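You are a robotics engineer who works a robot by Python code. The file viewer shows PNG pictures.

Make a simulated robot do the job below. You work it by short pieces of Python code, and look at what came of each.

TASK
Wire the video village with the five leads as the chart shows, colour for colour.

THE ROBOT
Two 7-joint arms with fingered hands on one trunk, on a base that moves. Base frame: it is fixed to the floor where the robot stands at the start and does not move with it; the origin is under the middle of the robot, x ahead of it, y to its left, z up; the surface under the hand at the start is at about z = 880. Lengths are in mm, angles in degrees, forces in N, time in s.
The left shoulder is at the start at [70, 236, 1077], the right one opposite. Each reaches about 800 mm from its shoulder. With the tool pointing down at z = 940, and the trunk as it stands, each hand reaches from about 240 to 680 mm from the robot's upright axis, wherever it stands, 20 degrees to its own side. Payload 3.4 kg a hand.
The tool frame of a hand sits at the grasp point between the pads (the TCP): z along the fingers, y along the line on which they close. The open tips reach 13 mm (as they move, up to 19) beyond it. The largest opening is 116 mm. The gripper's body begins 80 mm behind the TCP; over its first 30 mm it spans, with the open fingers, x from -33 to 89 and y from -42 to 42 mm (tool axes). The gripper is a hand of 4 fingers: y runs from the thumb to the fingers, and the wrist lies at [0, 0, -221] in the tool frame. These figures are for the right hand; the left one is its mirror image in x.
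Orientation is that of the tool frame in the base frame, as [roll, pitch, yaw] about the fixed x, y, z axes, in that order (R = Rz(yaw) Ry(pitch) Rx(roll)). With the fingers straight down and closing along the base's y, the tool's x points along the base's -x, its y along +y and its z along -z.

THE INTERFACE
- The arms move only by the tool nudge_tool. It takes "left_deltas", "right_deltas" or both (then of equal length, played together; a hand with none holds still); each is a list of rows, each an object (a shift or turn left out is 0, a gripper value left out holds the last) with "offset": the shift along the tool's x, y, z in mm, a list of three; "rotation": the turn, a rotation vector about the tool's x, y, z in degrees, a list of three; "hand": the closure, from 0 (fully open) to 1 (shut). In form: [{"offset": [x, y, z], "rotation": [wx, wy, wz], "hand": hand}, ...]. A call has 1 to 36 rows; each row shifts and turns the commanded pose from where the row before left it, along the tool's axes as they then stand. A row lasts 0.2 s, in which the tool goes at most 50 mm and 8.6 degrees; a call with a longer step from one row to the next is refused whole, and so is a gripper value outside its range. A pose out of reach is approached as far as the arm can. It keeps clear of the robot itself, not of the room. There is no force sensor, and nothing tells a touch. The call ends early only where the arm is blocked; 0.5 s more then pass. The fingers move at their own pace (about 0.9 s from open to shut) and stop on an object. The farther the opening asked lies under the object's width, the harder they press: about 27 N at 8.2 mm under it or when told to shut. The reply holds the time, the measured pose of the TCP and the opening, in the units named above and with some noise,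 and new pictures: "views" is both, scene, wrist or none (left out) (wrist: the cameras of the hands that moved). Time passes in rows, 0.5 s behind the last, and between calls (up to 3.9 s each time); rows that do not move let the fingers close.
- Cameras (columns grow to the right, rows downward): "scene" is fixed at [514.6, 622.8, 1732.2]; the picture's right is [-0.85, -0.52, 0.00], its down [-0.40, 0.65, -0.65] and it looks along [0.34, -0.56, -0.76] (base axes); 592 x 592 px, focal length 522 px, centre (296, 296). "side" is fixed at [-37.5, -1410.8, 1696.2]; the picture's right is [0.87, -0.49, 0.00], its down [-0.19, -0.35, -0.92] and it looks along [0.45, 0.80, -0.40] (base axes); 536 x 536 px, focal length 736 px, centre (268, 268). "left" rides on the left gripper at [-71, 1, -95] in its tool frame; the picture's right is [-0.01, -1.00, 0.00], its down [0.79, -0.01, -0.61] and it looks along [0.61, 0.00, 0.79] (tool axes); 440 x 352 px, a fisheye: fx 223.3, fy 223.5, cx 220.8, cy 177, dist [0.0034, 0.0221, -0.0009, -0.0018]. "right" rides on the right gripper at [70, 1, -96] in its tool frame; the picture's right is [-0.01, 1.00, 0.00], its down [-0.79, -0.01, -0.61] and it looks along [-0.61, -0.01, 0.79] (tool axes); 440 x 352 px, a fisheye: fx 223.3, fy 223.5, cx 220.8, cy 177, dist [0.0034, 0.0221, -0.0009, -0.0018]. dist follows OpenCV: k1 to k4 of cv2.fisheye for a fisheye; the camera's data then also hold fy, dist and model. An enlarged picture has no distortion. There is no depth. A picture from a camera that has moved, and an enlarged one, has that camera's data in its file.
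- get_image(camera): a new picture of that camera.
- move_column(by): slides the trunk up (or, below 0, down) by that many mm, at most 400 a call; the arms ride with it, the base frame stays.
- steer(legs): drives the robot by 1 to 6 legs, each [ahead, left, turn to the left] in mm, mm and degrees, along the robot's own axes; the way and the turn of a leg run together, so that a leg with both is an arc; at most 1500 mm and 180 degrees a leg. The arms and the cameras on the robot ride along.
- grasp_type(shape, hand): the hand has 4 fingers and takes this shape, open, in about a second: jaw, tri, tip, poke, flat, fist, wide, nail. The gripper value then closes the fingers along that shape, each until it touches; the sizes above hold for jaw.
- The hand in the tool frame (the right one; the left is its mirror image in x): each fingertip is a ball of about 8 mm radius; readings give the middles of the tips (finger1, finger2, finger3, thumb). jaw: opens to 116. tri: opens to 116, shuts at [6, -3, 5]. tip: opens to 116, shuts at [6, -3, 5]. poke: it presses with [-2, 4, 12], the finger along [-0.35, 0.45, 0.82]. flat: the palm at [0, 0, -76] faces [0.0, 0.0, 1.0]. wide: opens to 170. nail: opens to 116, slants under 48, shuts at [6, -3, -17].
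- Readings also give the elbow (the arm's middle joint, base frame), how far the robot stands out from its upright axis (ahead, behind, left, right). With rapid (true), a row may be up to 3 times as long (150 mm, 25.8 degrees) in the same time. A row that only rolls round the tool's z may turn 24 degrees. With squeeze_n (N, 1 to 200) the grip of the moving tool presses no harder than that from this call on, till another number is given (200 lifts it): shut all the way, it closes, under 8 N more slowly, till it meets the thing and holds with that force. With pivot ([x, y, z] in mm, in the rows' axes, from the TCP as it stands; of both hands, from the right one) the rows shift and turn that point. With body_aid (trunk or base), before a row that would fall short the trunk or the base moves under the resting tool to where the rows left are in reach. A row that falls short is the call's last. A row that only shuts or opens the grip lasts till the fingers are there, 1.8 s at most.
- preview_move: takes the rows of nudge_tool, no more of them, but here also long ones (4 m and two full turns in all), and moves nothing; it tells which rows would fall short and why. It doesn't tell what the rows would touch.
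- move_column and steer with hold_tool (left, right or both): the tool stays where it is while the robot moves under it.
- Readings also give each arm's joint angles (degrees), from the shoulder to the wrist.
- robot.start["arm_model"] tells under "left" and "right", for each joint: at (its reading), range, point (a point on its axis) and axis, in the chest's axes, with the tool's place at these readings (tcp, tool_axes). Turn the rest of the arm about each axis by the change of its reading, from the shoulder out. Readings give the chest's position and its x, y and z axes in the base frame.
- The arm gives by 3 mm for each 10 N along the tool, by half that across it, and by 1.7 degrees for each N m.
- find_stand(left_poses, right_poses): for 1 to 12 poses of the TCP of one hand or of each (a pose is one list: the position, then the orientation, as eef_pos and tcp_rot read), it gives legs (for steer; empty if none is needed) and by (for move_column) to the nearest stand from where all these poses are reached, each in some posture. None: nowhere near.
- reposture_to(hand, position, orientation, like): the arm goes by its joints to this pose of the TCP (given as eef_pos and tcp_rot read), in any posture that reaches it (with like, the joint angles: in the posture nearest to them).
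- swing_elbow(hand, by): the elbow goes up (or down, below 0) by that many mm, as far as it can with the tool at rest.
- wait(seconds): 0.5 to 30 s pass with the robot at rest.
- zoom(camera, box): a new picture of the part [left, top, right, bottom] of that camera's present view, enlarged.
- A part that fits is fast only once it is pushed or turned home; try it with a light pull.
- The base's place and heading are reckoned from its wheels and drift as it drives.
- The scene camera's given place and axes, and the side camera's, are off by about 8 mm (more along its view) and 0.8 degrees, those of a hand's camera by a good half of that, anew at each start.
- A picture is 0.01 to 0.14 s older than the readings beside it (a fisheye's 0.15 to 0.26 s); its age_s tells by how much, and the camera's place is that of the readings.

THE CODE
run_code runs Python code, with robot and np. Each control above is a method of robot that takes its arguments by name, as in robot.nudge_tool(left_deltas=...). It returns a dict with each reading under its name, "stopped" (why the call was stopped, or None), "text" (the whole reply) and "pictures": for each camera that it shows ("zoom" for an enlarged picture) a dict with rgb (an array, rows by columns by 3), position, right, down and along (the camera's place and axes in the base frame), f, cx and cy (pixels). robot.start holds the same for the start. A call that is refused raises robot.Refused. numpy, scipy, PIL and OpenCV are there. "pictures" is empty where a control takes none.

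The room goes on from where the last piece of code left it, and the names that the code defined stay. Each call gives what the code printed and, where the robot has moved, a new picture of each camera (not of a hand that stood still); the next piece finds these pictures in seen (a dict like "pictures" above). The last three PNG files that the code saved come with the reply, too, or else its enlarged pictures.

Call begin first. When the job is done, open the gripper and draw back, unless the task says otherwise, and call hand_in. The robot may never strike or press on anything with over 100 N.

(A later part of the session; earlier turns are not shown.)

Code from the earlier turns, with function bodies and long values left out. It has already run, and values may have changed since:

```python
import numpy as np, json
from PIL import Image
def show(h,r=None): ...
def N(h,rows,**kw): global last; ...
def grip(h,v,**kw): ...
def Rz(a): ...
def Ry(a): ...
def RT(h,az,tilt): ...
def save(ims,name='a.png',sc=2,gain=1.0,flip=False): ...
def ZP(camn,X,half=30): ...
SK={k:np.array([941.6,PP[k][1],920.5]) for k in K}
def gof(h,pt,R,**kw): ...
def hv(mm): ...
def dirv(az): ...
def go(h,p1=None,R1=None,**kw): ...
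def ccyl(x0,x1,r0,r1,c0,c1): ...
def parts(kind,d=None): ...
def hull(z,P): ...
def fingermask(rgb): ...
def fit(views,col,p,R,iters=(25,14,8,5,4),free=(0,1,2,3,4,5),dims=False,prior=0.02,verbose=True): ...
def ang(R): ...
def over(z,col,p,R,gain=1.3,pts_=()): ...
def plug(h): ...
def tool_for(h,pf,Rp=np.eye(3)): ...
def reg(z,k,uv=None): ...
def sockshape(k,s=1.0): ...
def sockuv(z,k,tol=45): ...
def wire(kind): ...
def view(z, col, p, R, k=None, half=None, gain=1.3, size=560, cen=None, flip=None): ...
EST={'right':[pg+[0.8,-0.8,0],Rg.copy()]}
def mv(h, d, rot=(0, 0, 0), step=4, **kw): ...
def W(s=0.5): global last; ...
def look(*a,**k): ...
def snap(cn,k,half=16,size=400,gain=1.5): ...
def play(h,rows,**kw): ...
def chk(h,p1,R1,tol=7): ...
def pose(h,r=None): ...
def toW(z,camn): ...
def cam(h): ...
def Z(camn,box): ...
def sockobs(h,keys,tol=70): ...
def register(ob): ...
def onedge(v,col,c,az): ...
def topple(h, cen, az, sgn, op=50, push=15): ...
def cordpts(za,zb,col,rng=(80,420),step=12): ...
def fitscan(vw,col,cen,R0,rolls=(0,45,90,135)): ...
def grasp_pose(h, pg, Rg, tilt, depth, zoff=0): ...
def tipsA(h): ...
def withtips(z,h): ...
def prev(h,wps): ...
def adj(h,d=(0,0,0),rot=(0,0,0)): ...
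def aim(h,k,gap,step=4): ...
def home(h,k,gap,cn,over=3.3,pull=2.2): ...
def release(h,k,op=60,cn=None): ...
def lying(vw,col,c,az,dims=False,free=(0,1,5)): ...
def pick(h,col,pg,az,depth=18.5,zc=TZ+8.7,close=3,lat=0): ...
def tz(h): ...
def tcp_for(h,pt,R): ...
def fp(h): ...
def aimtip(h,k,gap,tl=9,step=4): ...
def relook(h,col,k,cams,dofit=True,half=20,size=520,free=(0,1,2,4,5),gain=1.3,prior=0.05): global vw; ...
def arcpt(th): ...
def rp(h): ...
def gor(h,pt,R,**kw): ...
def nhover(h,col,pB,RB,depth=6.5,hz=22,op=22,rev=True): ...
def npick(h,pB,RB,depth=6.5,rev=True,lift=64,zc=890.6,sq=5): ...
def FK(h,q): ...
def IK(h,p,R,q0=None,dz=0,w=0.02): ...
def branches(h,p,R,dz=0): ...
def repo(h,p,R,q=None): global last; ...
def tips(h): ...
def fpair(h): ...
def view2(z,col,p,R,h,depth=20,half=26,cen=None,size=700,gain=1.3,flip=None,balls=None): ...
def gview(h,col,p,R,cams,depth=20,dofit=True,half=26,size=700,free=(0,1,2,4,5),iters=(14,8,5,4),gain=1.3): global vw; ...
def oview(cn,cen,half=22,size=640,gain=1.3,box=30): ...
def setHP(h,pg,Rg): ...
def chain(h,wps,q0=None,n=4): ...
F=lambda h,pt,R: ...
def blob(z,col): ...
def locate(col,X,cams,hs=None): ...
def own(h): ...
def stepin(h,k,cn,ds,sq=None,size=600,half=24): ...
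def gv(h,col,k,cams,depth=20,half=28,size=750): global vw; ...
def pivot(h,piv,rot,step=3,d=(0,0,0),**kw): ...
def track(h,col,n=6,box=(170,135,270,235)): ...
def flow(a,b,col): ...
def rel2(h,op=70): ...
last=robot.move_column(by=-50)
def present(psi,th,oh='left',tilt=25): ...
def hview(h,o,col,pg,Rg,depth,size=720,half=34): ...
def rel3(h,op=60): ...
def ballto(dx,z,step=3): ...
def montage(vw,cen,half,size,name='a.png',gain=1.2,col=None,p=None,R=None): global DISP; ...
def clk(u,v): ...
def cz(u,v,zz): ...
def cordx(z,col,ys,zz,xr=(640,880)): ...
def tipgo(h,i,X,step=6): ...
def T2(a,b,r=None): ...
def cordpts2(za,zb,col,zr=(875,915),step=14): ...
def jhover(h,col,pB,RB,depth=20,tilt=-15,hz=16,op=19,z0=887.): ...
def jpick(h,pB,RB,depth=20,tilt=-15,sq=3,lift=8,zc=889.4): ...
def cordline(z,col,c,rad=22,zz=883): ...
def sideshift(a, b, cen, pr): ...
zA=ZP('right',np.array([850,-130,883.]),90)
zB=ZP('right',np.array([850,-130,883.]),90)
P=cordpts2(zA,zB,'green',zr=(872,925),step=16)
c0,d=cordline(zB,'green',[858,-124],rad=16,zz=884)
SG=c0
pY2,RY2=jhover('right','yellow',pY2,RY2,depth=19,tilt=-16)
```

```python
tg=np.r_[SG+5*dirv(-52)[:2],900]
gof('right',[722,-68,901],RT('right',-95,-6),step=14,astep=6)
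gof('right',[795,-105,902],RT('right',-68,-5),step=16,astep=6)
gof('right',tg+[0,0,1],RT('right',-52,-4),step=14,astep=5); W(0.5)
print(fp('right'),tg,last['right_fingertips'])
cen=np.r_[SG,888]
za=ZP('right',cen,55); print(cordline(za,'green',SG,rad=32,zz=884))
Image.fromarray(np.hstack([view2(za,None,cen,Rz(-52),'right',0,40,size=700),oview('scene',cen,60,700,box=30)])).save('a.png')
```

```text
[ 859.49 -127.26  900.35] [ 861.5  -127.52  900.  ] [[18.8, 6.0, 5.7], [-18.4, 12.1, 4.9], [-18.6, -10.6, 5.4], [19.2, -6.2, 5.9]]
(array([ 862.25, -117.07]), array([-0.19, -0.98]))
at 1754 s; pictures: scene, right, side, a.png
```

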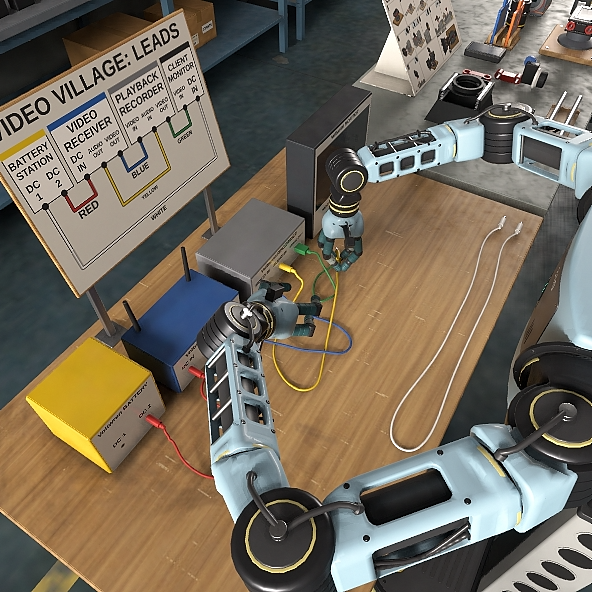

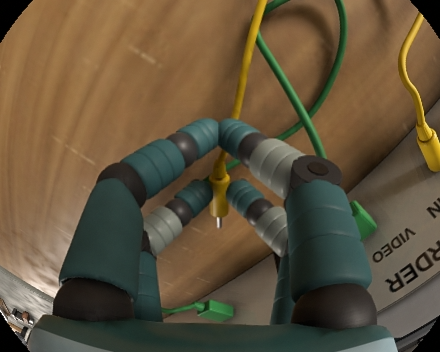

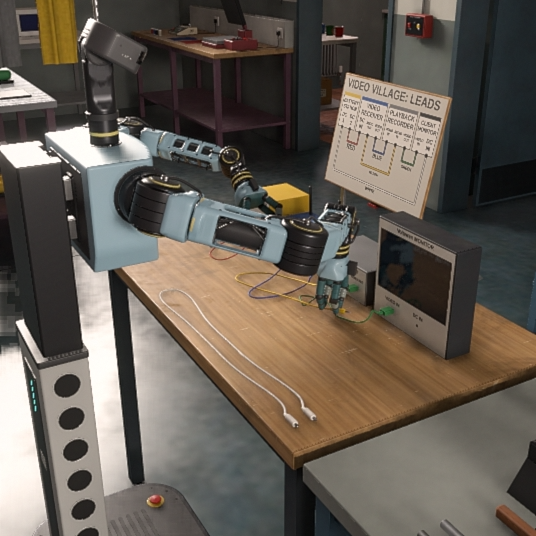

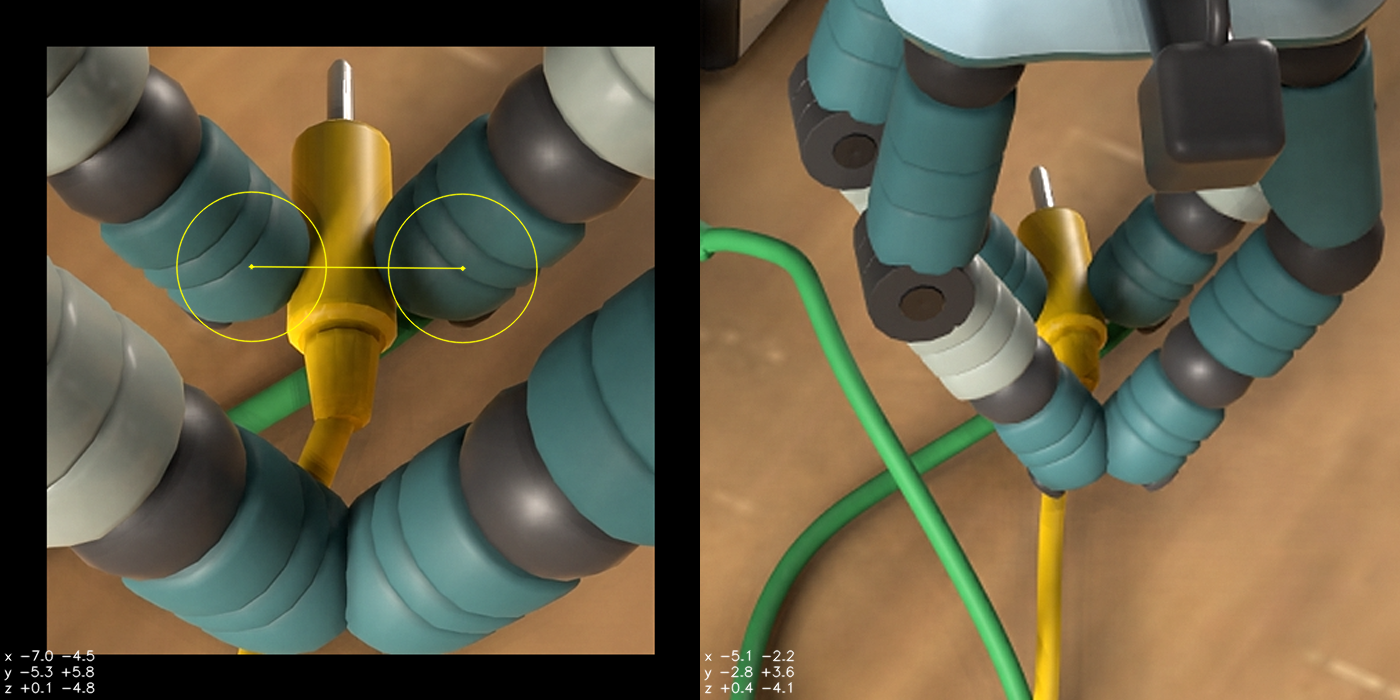

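```python
mv('right',[0,0,-5.3],step=2); W(0.5); print(fp('right'))
N('right',[{'hand':hv(w)} for w in (10,14,18)],squeeze_n=200); W(0.7)
za=ZP('right',cen,55); zs=ZP('scene',cen,25); zl=ZP('left',cen,28)
print(fp('right'),last['right_fingertips'])
Image.fromarray(np.hstack([view2(za,None,cen,Rz(-52),'right',0,36,size=620),view(zs,None,cen,np.eye(3),half=40,cen=cen,size=620),view(zl,None,cen,np.eye(3),half=40,cen=cen,size=620)])).save('a.png')
```

```text
moved right [ 1.1  -0.69 -4.3 ] asked [ 0.   0.  -5.3] rot [179.6, -4.1, 127.6] op 0.0
[ 860.5  -127.85  896.05]
[ 860.5  -127.95  896.05] [[18.9, 17.6, 4.9], [-18.6, 17.4, 5.3], [-19.7, -16.7, 4.8], [19.1, -17.0, 4.6]]
at 1758 s; pictures: scene, right, side, a.png
```

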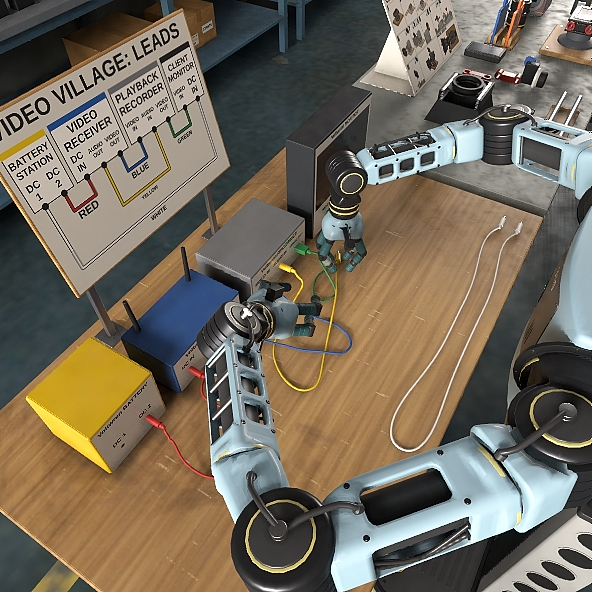

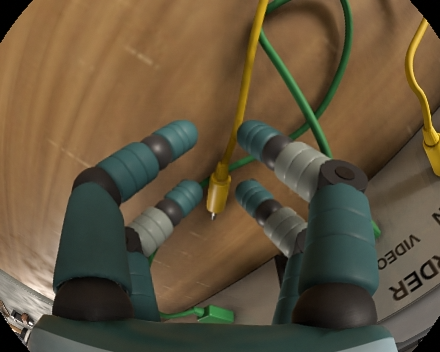

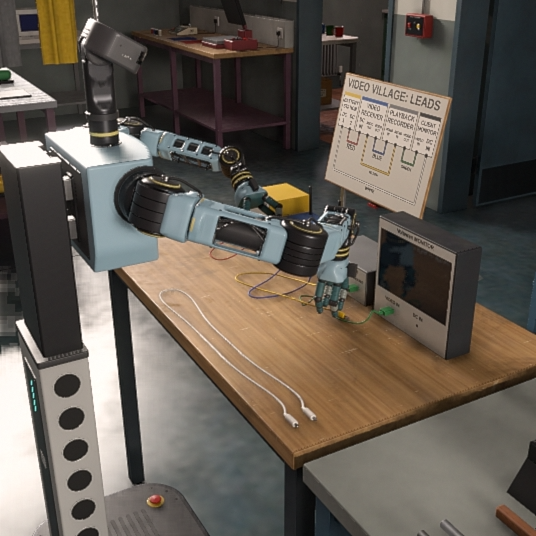

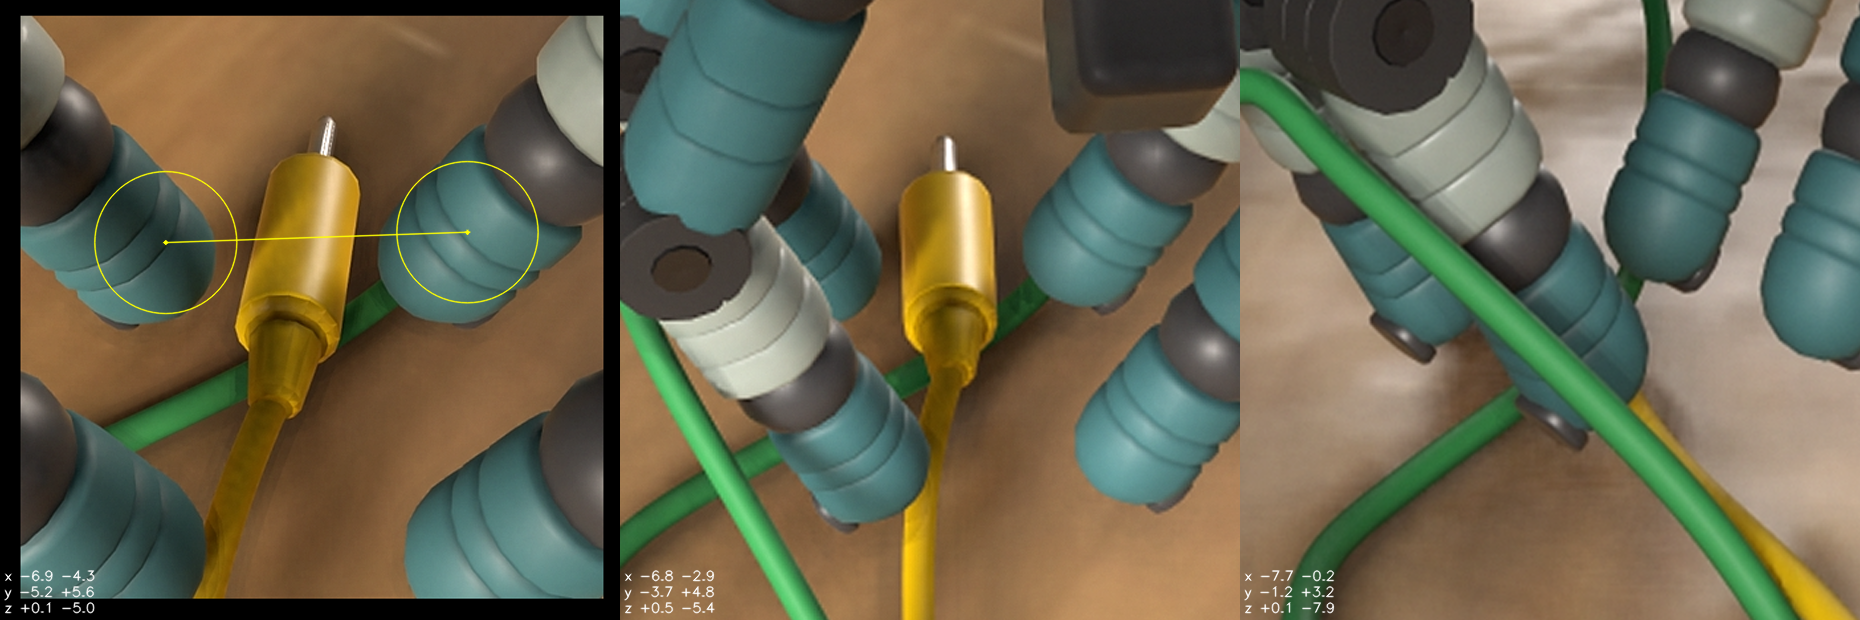

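```python
def rest_fit(h,col,sup,p0,az0,pitch=10,rad=20):
    W(0.6); c=p0-20*dirv(az0); za=ZP(h,c,52)
    p,R=fit([za],col,np.r_[p0[:2],887.0],Rz(az0)@Ry(pitch),iters=(40,25,14,8,5,4),free=(0,1,5))
    az=ang(R)[0]; c0,d=cordline(za,sup,p-23*dirv(az),rad=rad,zz=883)
    A=np.c_[-dirv(az)[:2],-d]; s=np.linalg.solve(A,c0-p[:2])
    print('support depth %.1f, crossing angle %.0f'%(s[0],np.degrees(np.arccos(abs(d@dirv(az)[:2])))),'fp',fp(h))
    return p,R,s[0],za
mv('right',[0,0,10],step=4); grip('right',hv(22))
gof('right',[858,-124,906],RT('right',-62,-4),step=5,astep=4)
p,R,sd,za=rest_fit('right','yellow','green',np.array([870,-145,887.]),-62)
Image.fromarray(view2(za,'yellow',p,R,'right',sd,36,size=700)).save('a.png')
```

```text
moved right [ 1.8  -0.39  9.7 ] asked [ 0.  0. 10.] rot [179.6, -4.1, 127.6] op 17.9
yellow front [ 869.12 -142.05  887.53] az -60.2 pitch(up) -10.0 roll 0.3 n [94] rms 0.17 
support depth 22.1, crossing angle 48 fp [ 856.12 -123.35  905.15]
at 1762 s; pictures: scene, right, side, a.png
```

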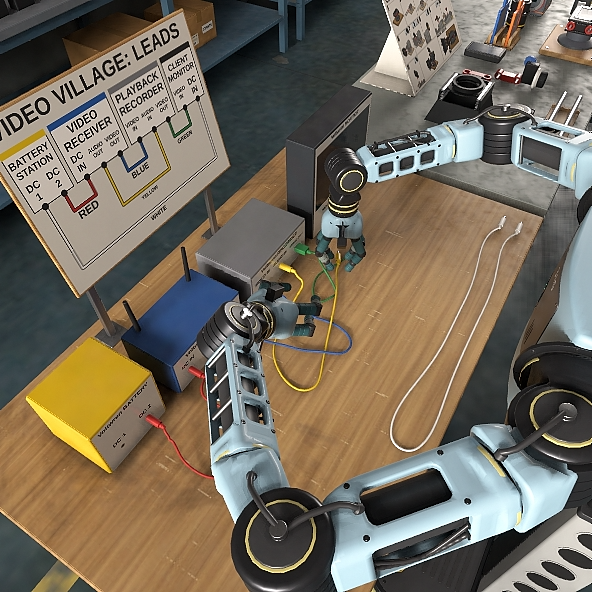

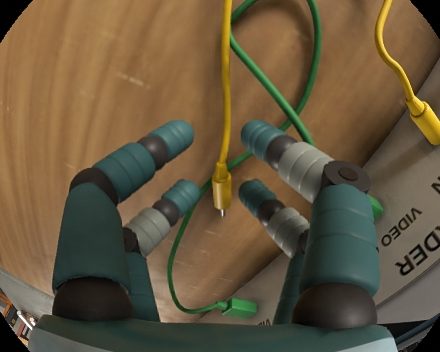

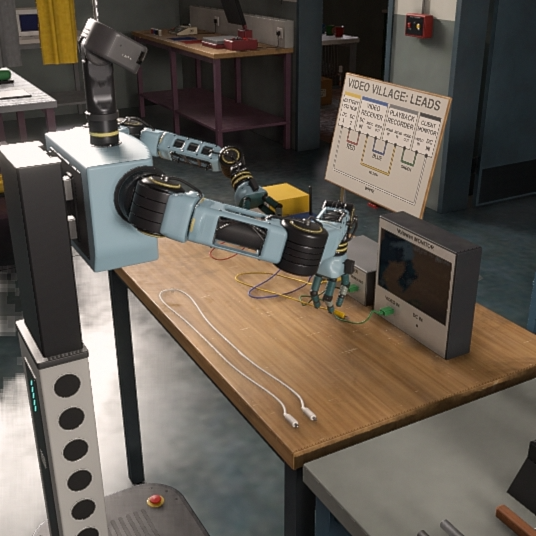

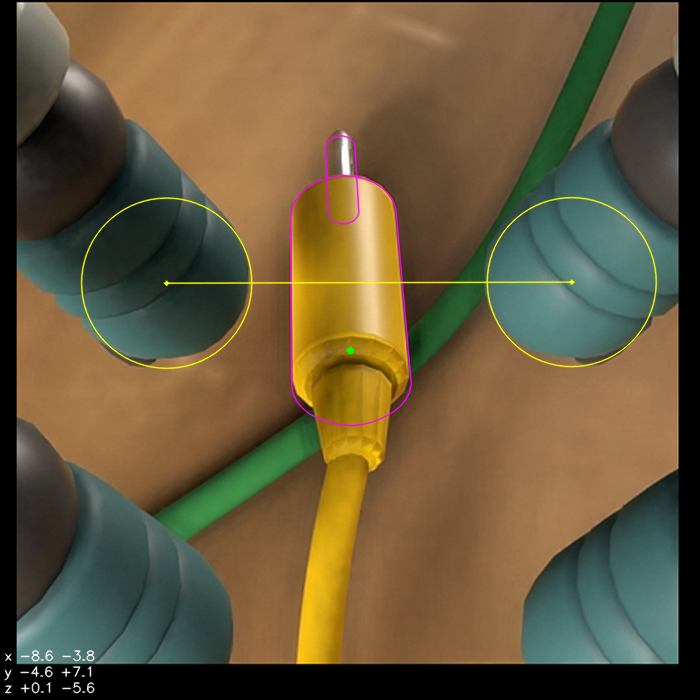

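```python
a=dirv(-60.2); l=dirv(29.8)
mv('right',1.6*l+1.7*a+[0,0,-8],rot=(0,0,1.8),step=3); W(0.5); print(fp('right'))
mv('right',[0,0,889.6-fp('right')[2]],step=2); W(0.6); print(fp('right'))
c=p-21*R[:,0]; za=ZP('right',c,52); zs=ZP('scene',c,25)
Image.fromarray(np.hstack([view2(za,'yellow',p,R,'right',21,32,size=700),view(zs,None,c,np.eye(3),half=36,cen=c,size=700)])).save('a.png')
```

```text
moved right [ 2.91 -1.08 -5.9 ] asked [ 2.23 -0.68 -8.  ] rot [180.0, -4.3, 119.4] op 21.7
[ 859.42 -124.12  898.96]
moved right [ 0.5  0.  -9.7] asked [ 0.    0.   -9.36] rot [-180.0, -4.1, 119.5] op 22.5
[ 859.95 -124.04  889.39]
at 1766 s; pictures: scene, right, side, a.png
```

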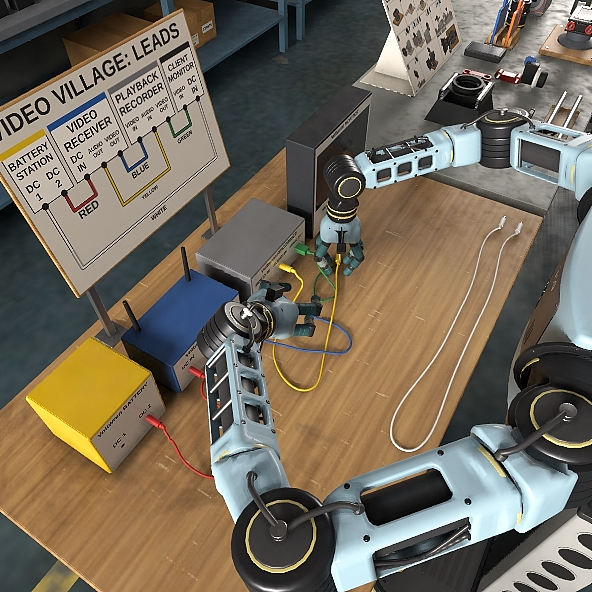

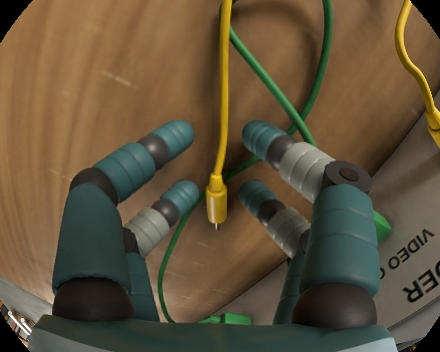

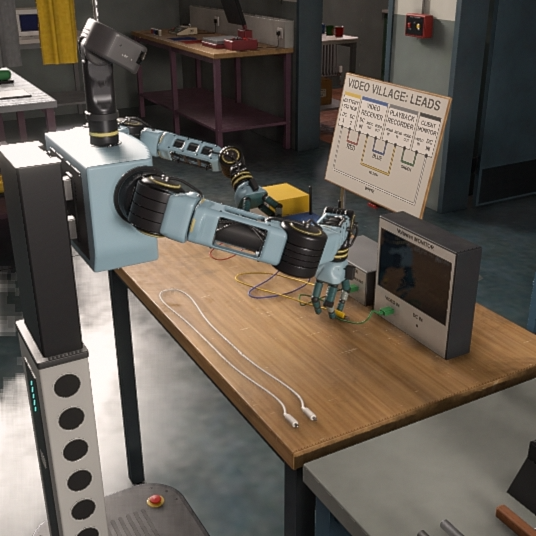

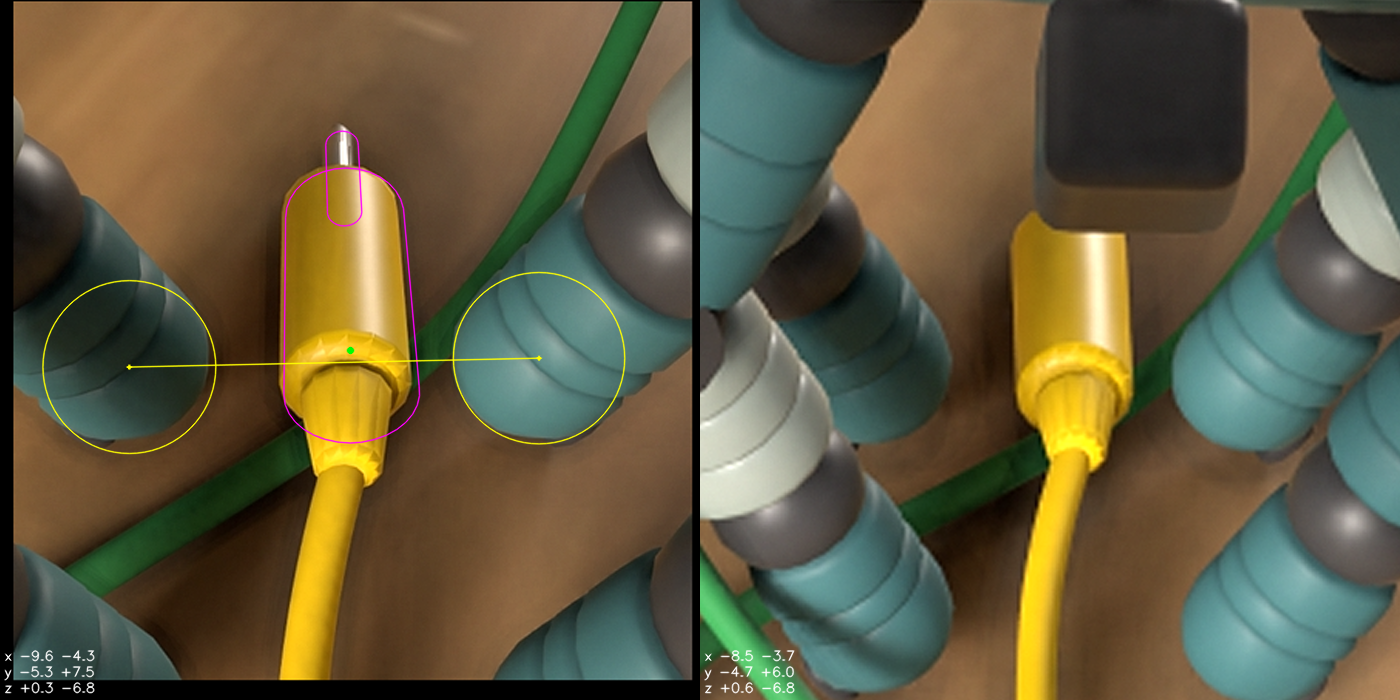

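```python
mv('right',-1.2*l+[0,0,0.1],step=2)
N('right',[{'hand':hv(17)}]); W(0.5)
grip('right',1,squeeze_n=4); W(0.5); print(last['right_fingertips'],fp('right'))
ims=[oview('right',c,32,600,box=50)]
mv('right',[0,0,12],step=3); W(0.6); print(last['right_fingertips'],fp('right'))
ims.append(oview('right',c+[0,0,12],32,600,box=50))
o0=own('right'); N('right',[{}],squeeze_n=20); W(0.5); o1=own('right'); W(2.5); o2=own('right'); print(last['right_fingertips']); N('right',[{}],squeeze_n=7); W(0.5); o3=own('right')
for o in (o1,o2,o3):
    try: print(flow(o0,o,'yellow'))
    except Exception as e: print('ecc fail')
ims.append(oview('right',c+[0,0,12],32,600,box=50))
Image.fromarray(np.hstack(ims)).save('a.png')
```

```text
moved right [-1.6  -0.11 -0.3 ] asked [-1.04 -0.6   0.1 ] rot [-179.8, -4.0, 119.5] op 21.8
[[19.2, 9.5, 6.1], [-18.9, 13.0, 4.7], [-18.4, -10.6, 5.1], [18.8, -5.6, 6.7]] [ 859.56 -125.45  890.19]
moved right [-2.61  1.68 10.  ] asked [ 0.  0. 12.] rot [-179.8, -4.2, 119.4] op 0.0
[[19.2, 9.5, 6.1], [-18.9, 13.0, 4.7], [-18.4, -10.6, 5.1], [18.8, -5.6, 6.7]] [ 857.21 -123.96  900.32]
[[18.7, 8.3, 6.0], [-19.3, 11.2, 4.7], [-18.8, -9.7, 4.4], [18.7, -3.8, 4.5]]
[-0.41  3.07]
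[-0.4  3. ]
[-1.12  1.37]
at 1778 s; pictures: scene, right, side, a.png
```

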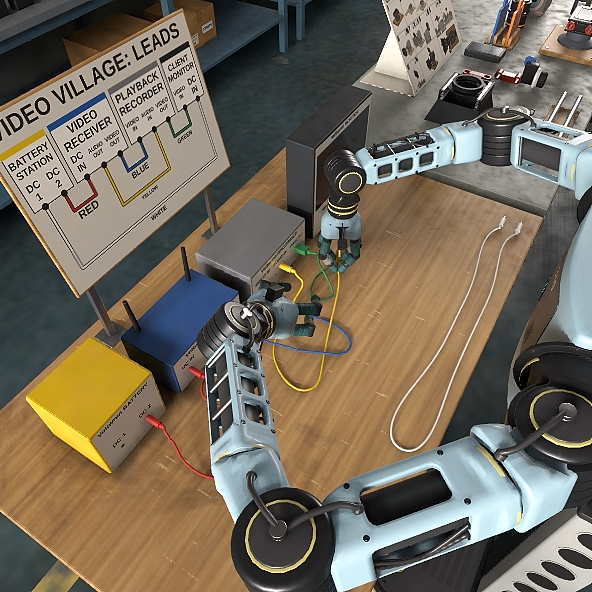

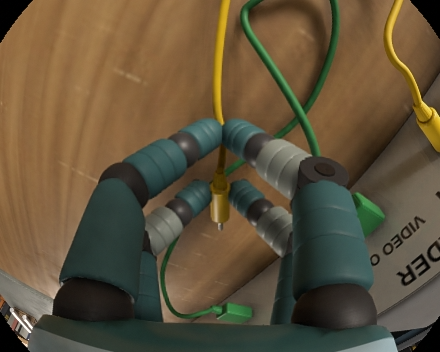

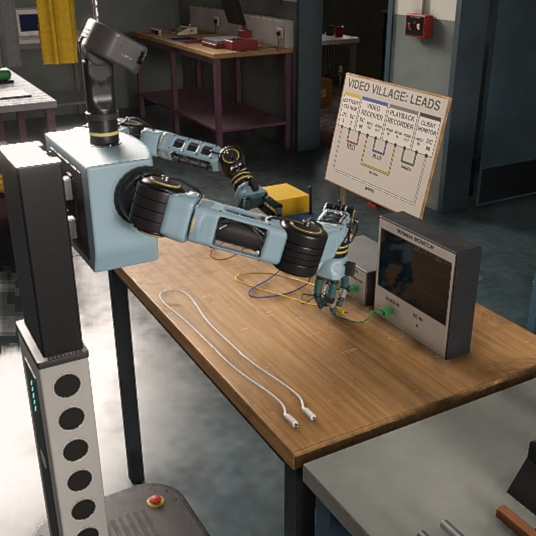

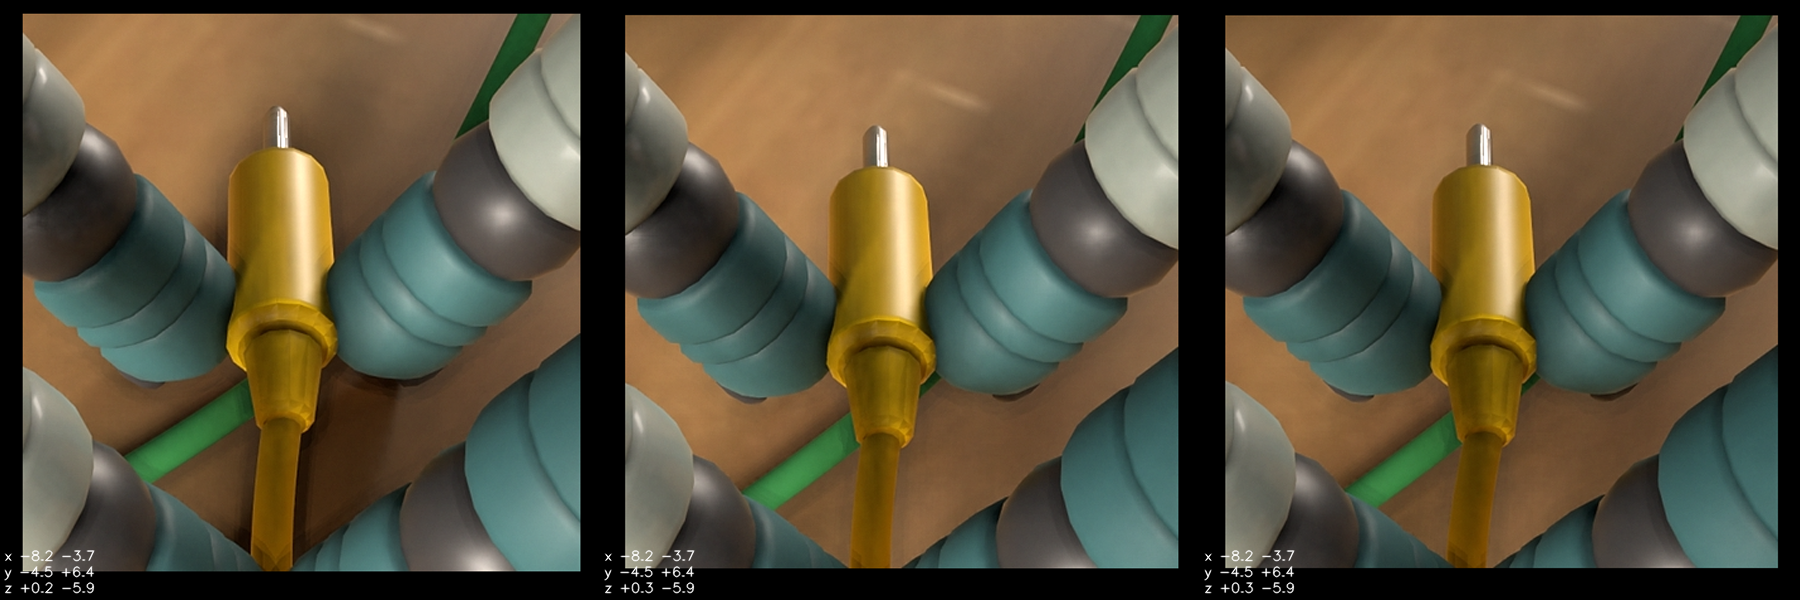

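```python
N('right',[{}],squeeze_n=9)
Rp=Rz(-60.3)@Ry(9); EST['right']=[fp('right')+21*Rp[:,0]+[0,0,-0.7],Rp]; setHP('right',*EST['right'])
gof('right',[850,-115,935],RT('right',-55,-2),step=10)
gof('right',[850,-75,985],RT('right',-30,3),step=14); W(0.5)
print(last['right_fingertips'])
last=robot.steer(legs=[[0,130,0]]); print(last['stopped']); W(0.7)
print([l for l in last['text'].split('\n') if 'chest' in l]); show('left'); show('right'); print(last['right_fingertips'])
```

```text
[-39.98  -0.01   6.96] [-0.03  4.8   0.2 ]
[[19.5, 9.4, 6.6], [-19.3, 11.2, 4.7], [-18.0, -11.6, 4.6], [19.2, -4.5, 6.1]]
None
['chest position: [337.5, 192.5, 1248.8]', 'chest axes: [[1.0, 0.0056, -0.003], [-0.0056, 1.0, -0.0003], [0.003, 0.0004, 1.0]]']
left [808.2, 261.0, 1031.0] [179.8, -54.9, -88.3] op 39.8 J [79.6, 56.1, -92.7, 102.8, -49.0, 45.1, 23.9] elb [576.4, 642.1, 1214.6] stop None
right [828.6, 65.9, 987.0] [-179.9, 3.1, 149.8] op 0.0 J [79.5, 35.9, -83.7, 96.6, 78.4, -91.0, 0.6] elb [642.1, -176.7, 1209.7] stop None
[[19.5, 9.4, 6.6], [-19.3, 11.2, 4.7], [-18.0, -11.6, 4.6], [19.2, -4.5, 6.1]]
at 1788 s; pictures: scene, right, left, side
```

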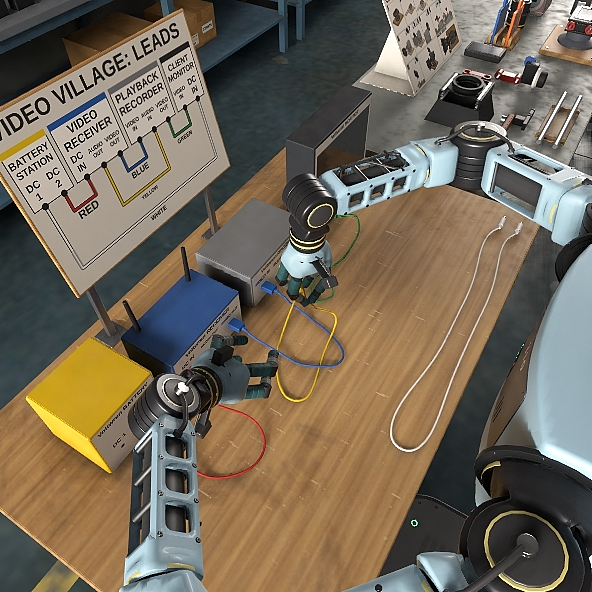

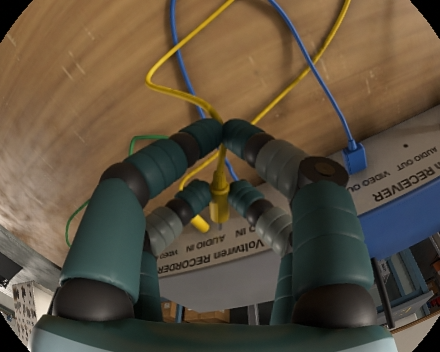

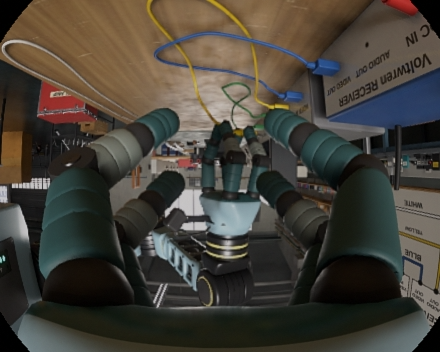

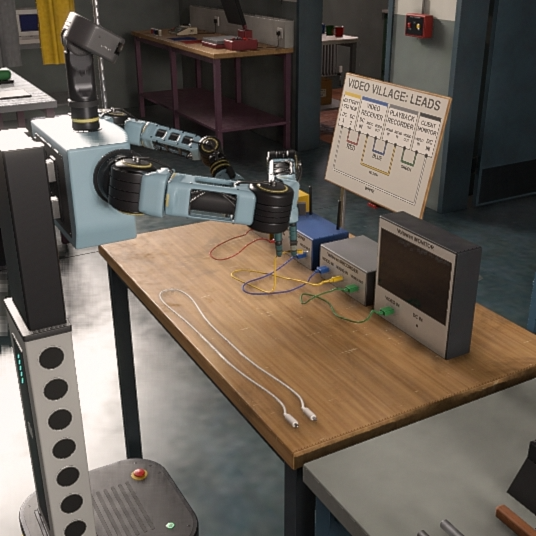

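```python
go('left',[850,355,1010],RT('left',-84,66)); go('left',[860,355,992],RT('left',-82,72))
EST['right']=list(plug('right'))
p1,R1=tool_for('right',SK['rxA']+[-70,-60,50],Rz(-12)); go('right',p1,R1,step=14)
p1,R1=tool_for('right',SK['rxA']+[-48,0,22]); go('right',p1,R1,step=12); W(0.5)
ob=sockobs('left',['rxA'])+sockobs('right',['rxA']); show('right'); print(last['right_fingertips'])
```

```text
[('rxA', [-2.3, -0.5])]
[]
right [850.3, 219.2, 945.8] [-179.8, 4.4, 179.6] op 0.0 J [77.4, 5.8, -87.2, 69.7, 73.4, -85.3, -25.0] elb [673.3, -39.8, 1190.9] stop None
[[19.5, 9.4, 6.6], [-19.3, 11.2, 4.7], [-18.0, -11.6, 4.6], [19.2, -4.5, 6.1]]
at 1801 s; pictures: scene, right, left, side, 2543_zoom.png, 2546_zoom.png
```

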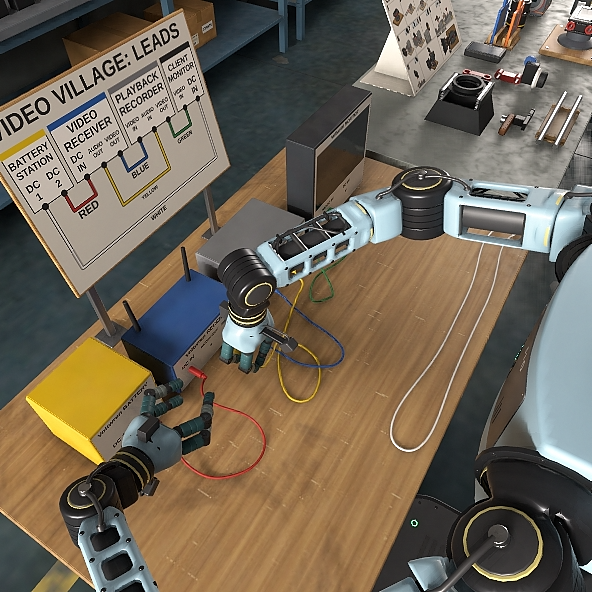

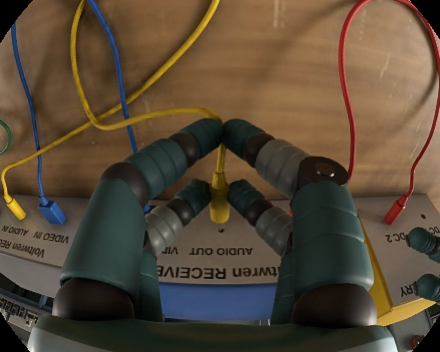

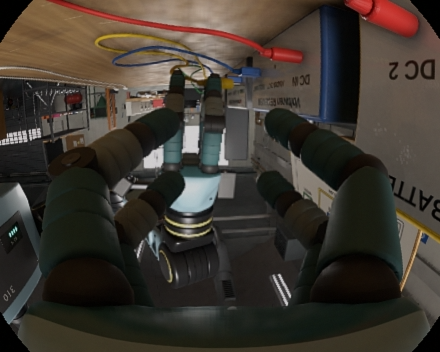

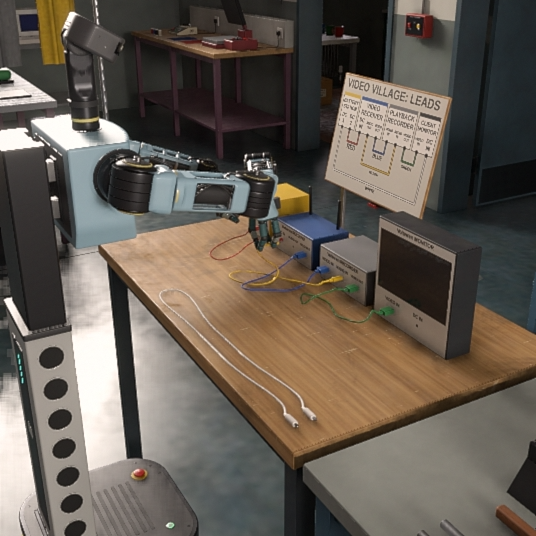

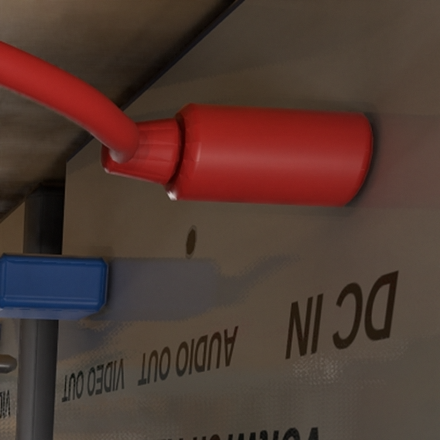

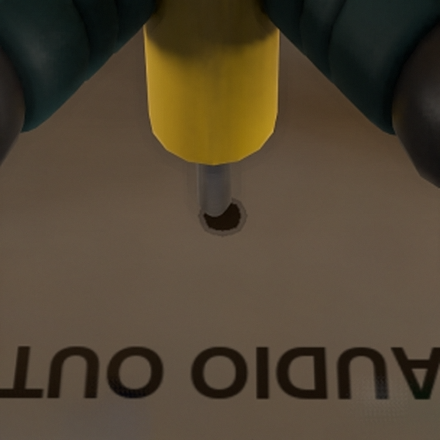

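```python
go('left',[860,355,997],None)
EST['right']=list(plug('right'))
aim('right','rxA',27,step=6)
look('right','yellow','rxA',['left','right'],half=30,size=800)
```

```text
moved right [ 26.     0.56 -20.4 ] asked [ 23.5    1.37 -21.81] rot [-179.5, 4.9, 179.6] op 0.0
left [1.71 0.63 0.31]
right [ 0.09 -1.48  0.21]
est [-27.   0.   0.] [ 0. -0.  0.]
at 1804 s; pictures: scene, right, left, side, a.png
```

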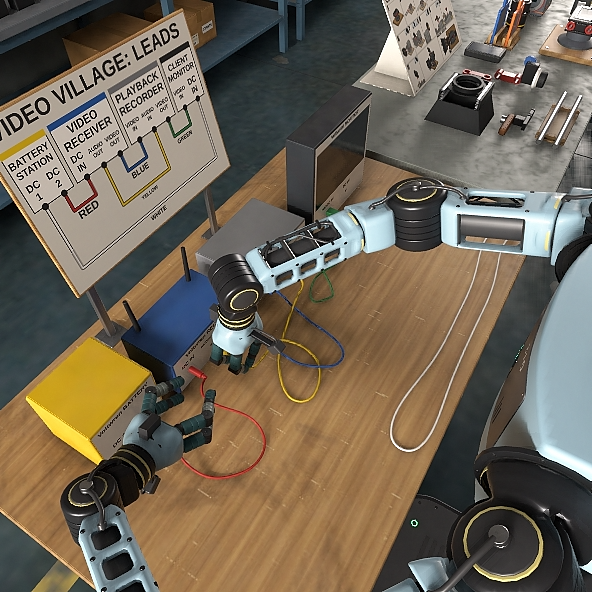

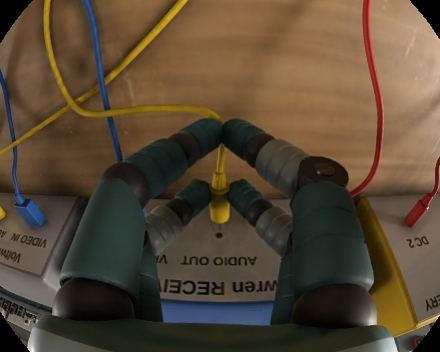

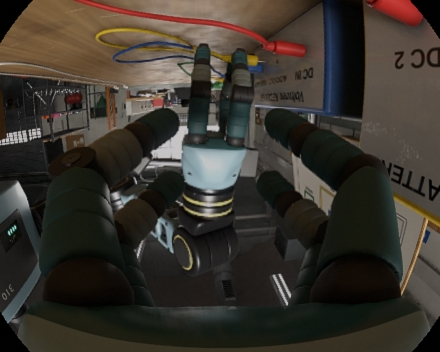

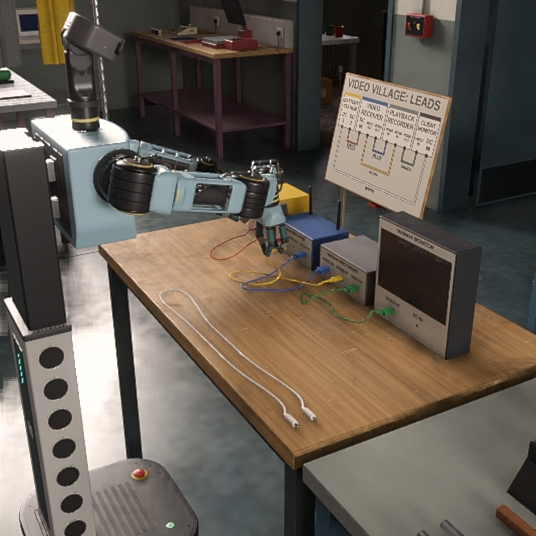

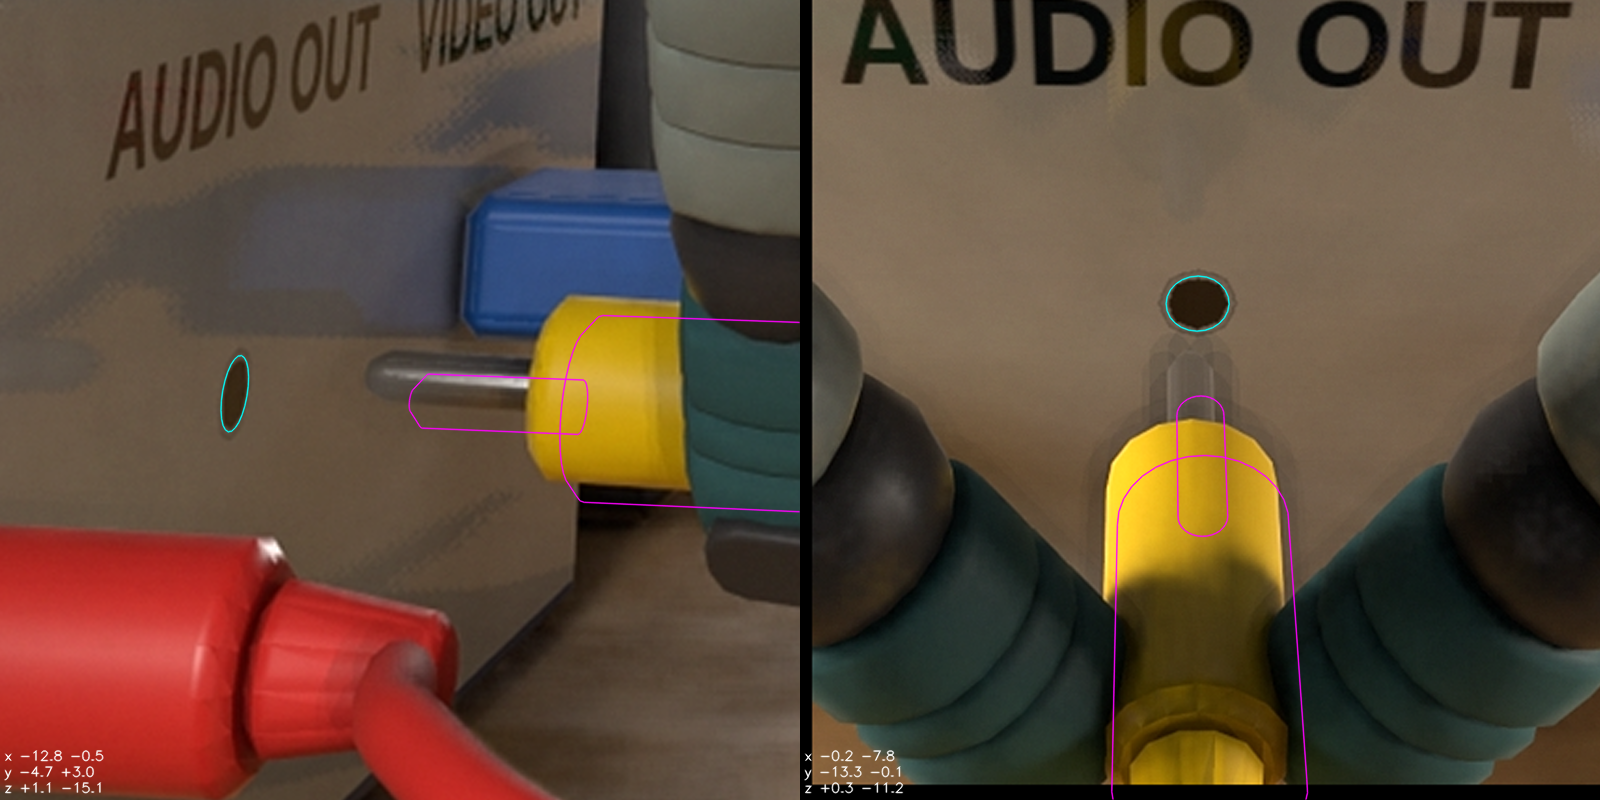

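```python
adj('right',(2.4,0.75,1.35),(0,-1.2,0)); aim('right','rxA',17)
look('right','yellow','rxA',['left','right'],half=20,size=800)
```

```text
moved right [ 6.   -0.16 -2.1 ] asked [ 7.68 -0.75 -0.51] rot [-179.6, 4.1, 179.6] op 0.0
left [1.79 0.67 0.25]
right [0.77 0.56 1.12]
est [-17.   0.   0.] [ 0. -0.  0.]
at 1806 s; pictures: scene, right, side, a.png
```

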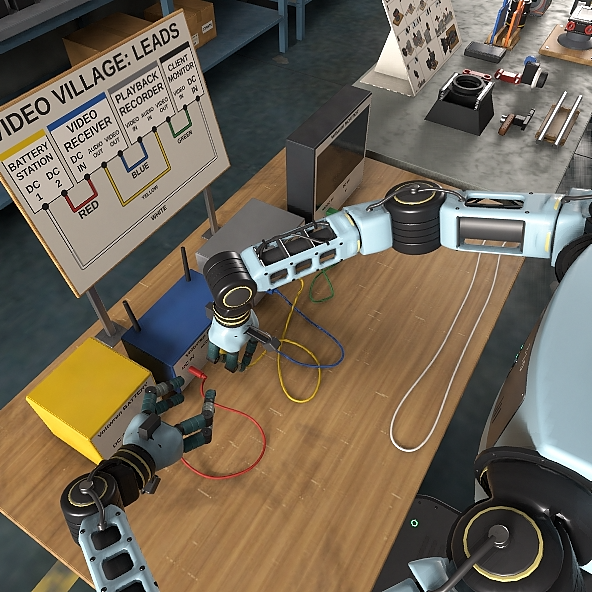

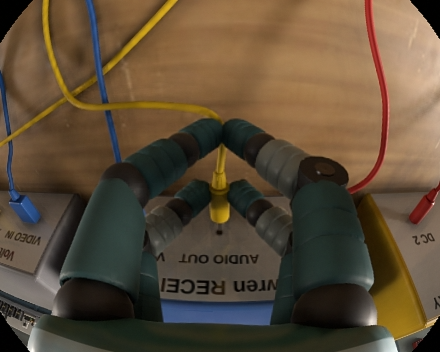

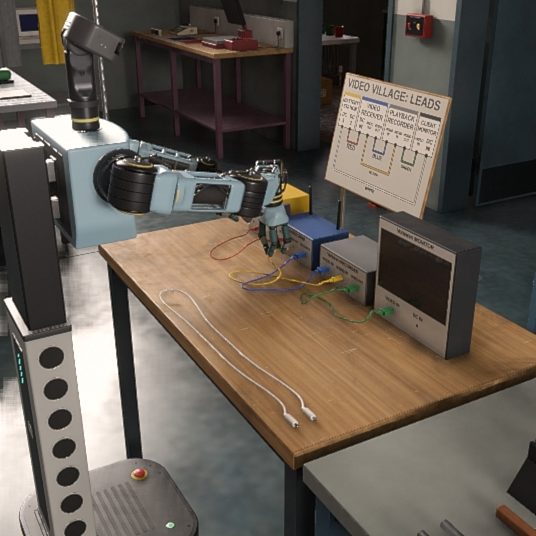

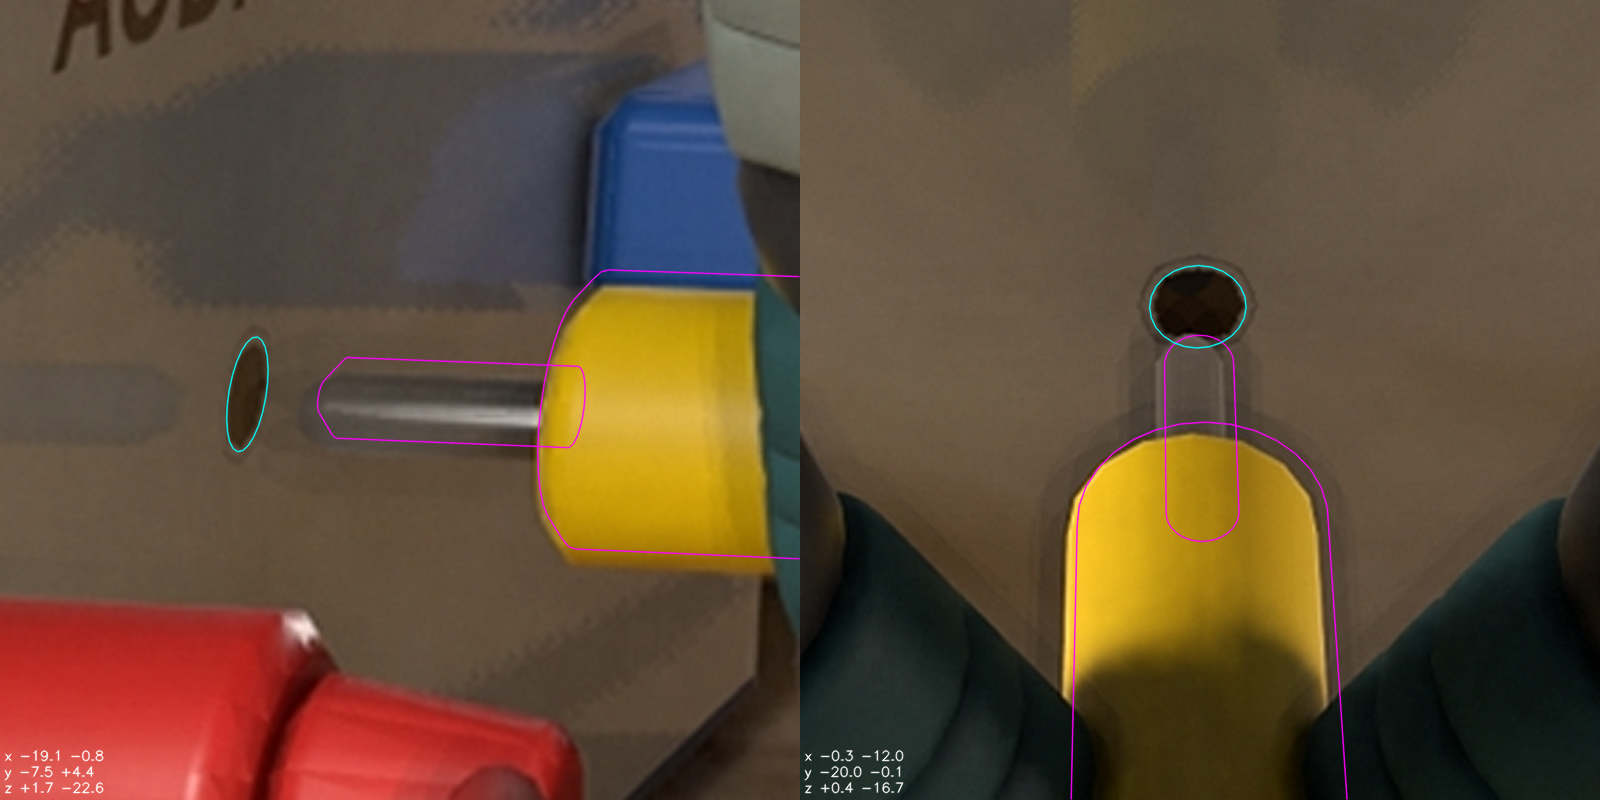

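```python
adj('right',(0,0.5,-0.68)); aim('right','rxA',13.3,step=2)
look('right','yellow','rxA',['left','right'],half=20,size=800,fresh=False)
```

```text
moved right [4.2  0.63 0.6 ] asked [ 3.7  -0.5   0.68] rot [-179.7, 3.9, 179.6] op 0.0
left None
no socket
right None
est [-13.3   0.    0. ] [ 0. -0.  0.]
at 1808 s; pictures: scene, right, side, a.png
```

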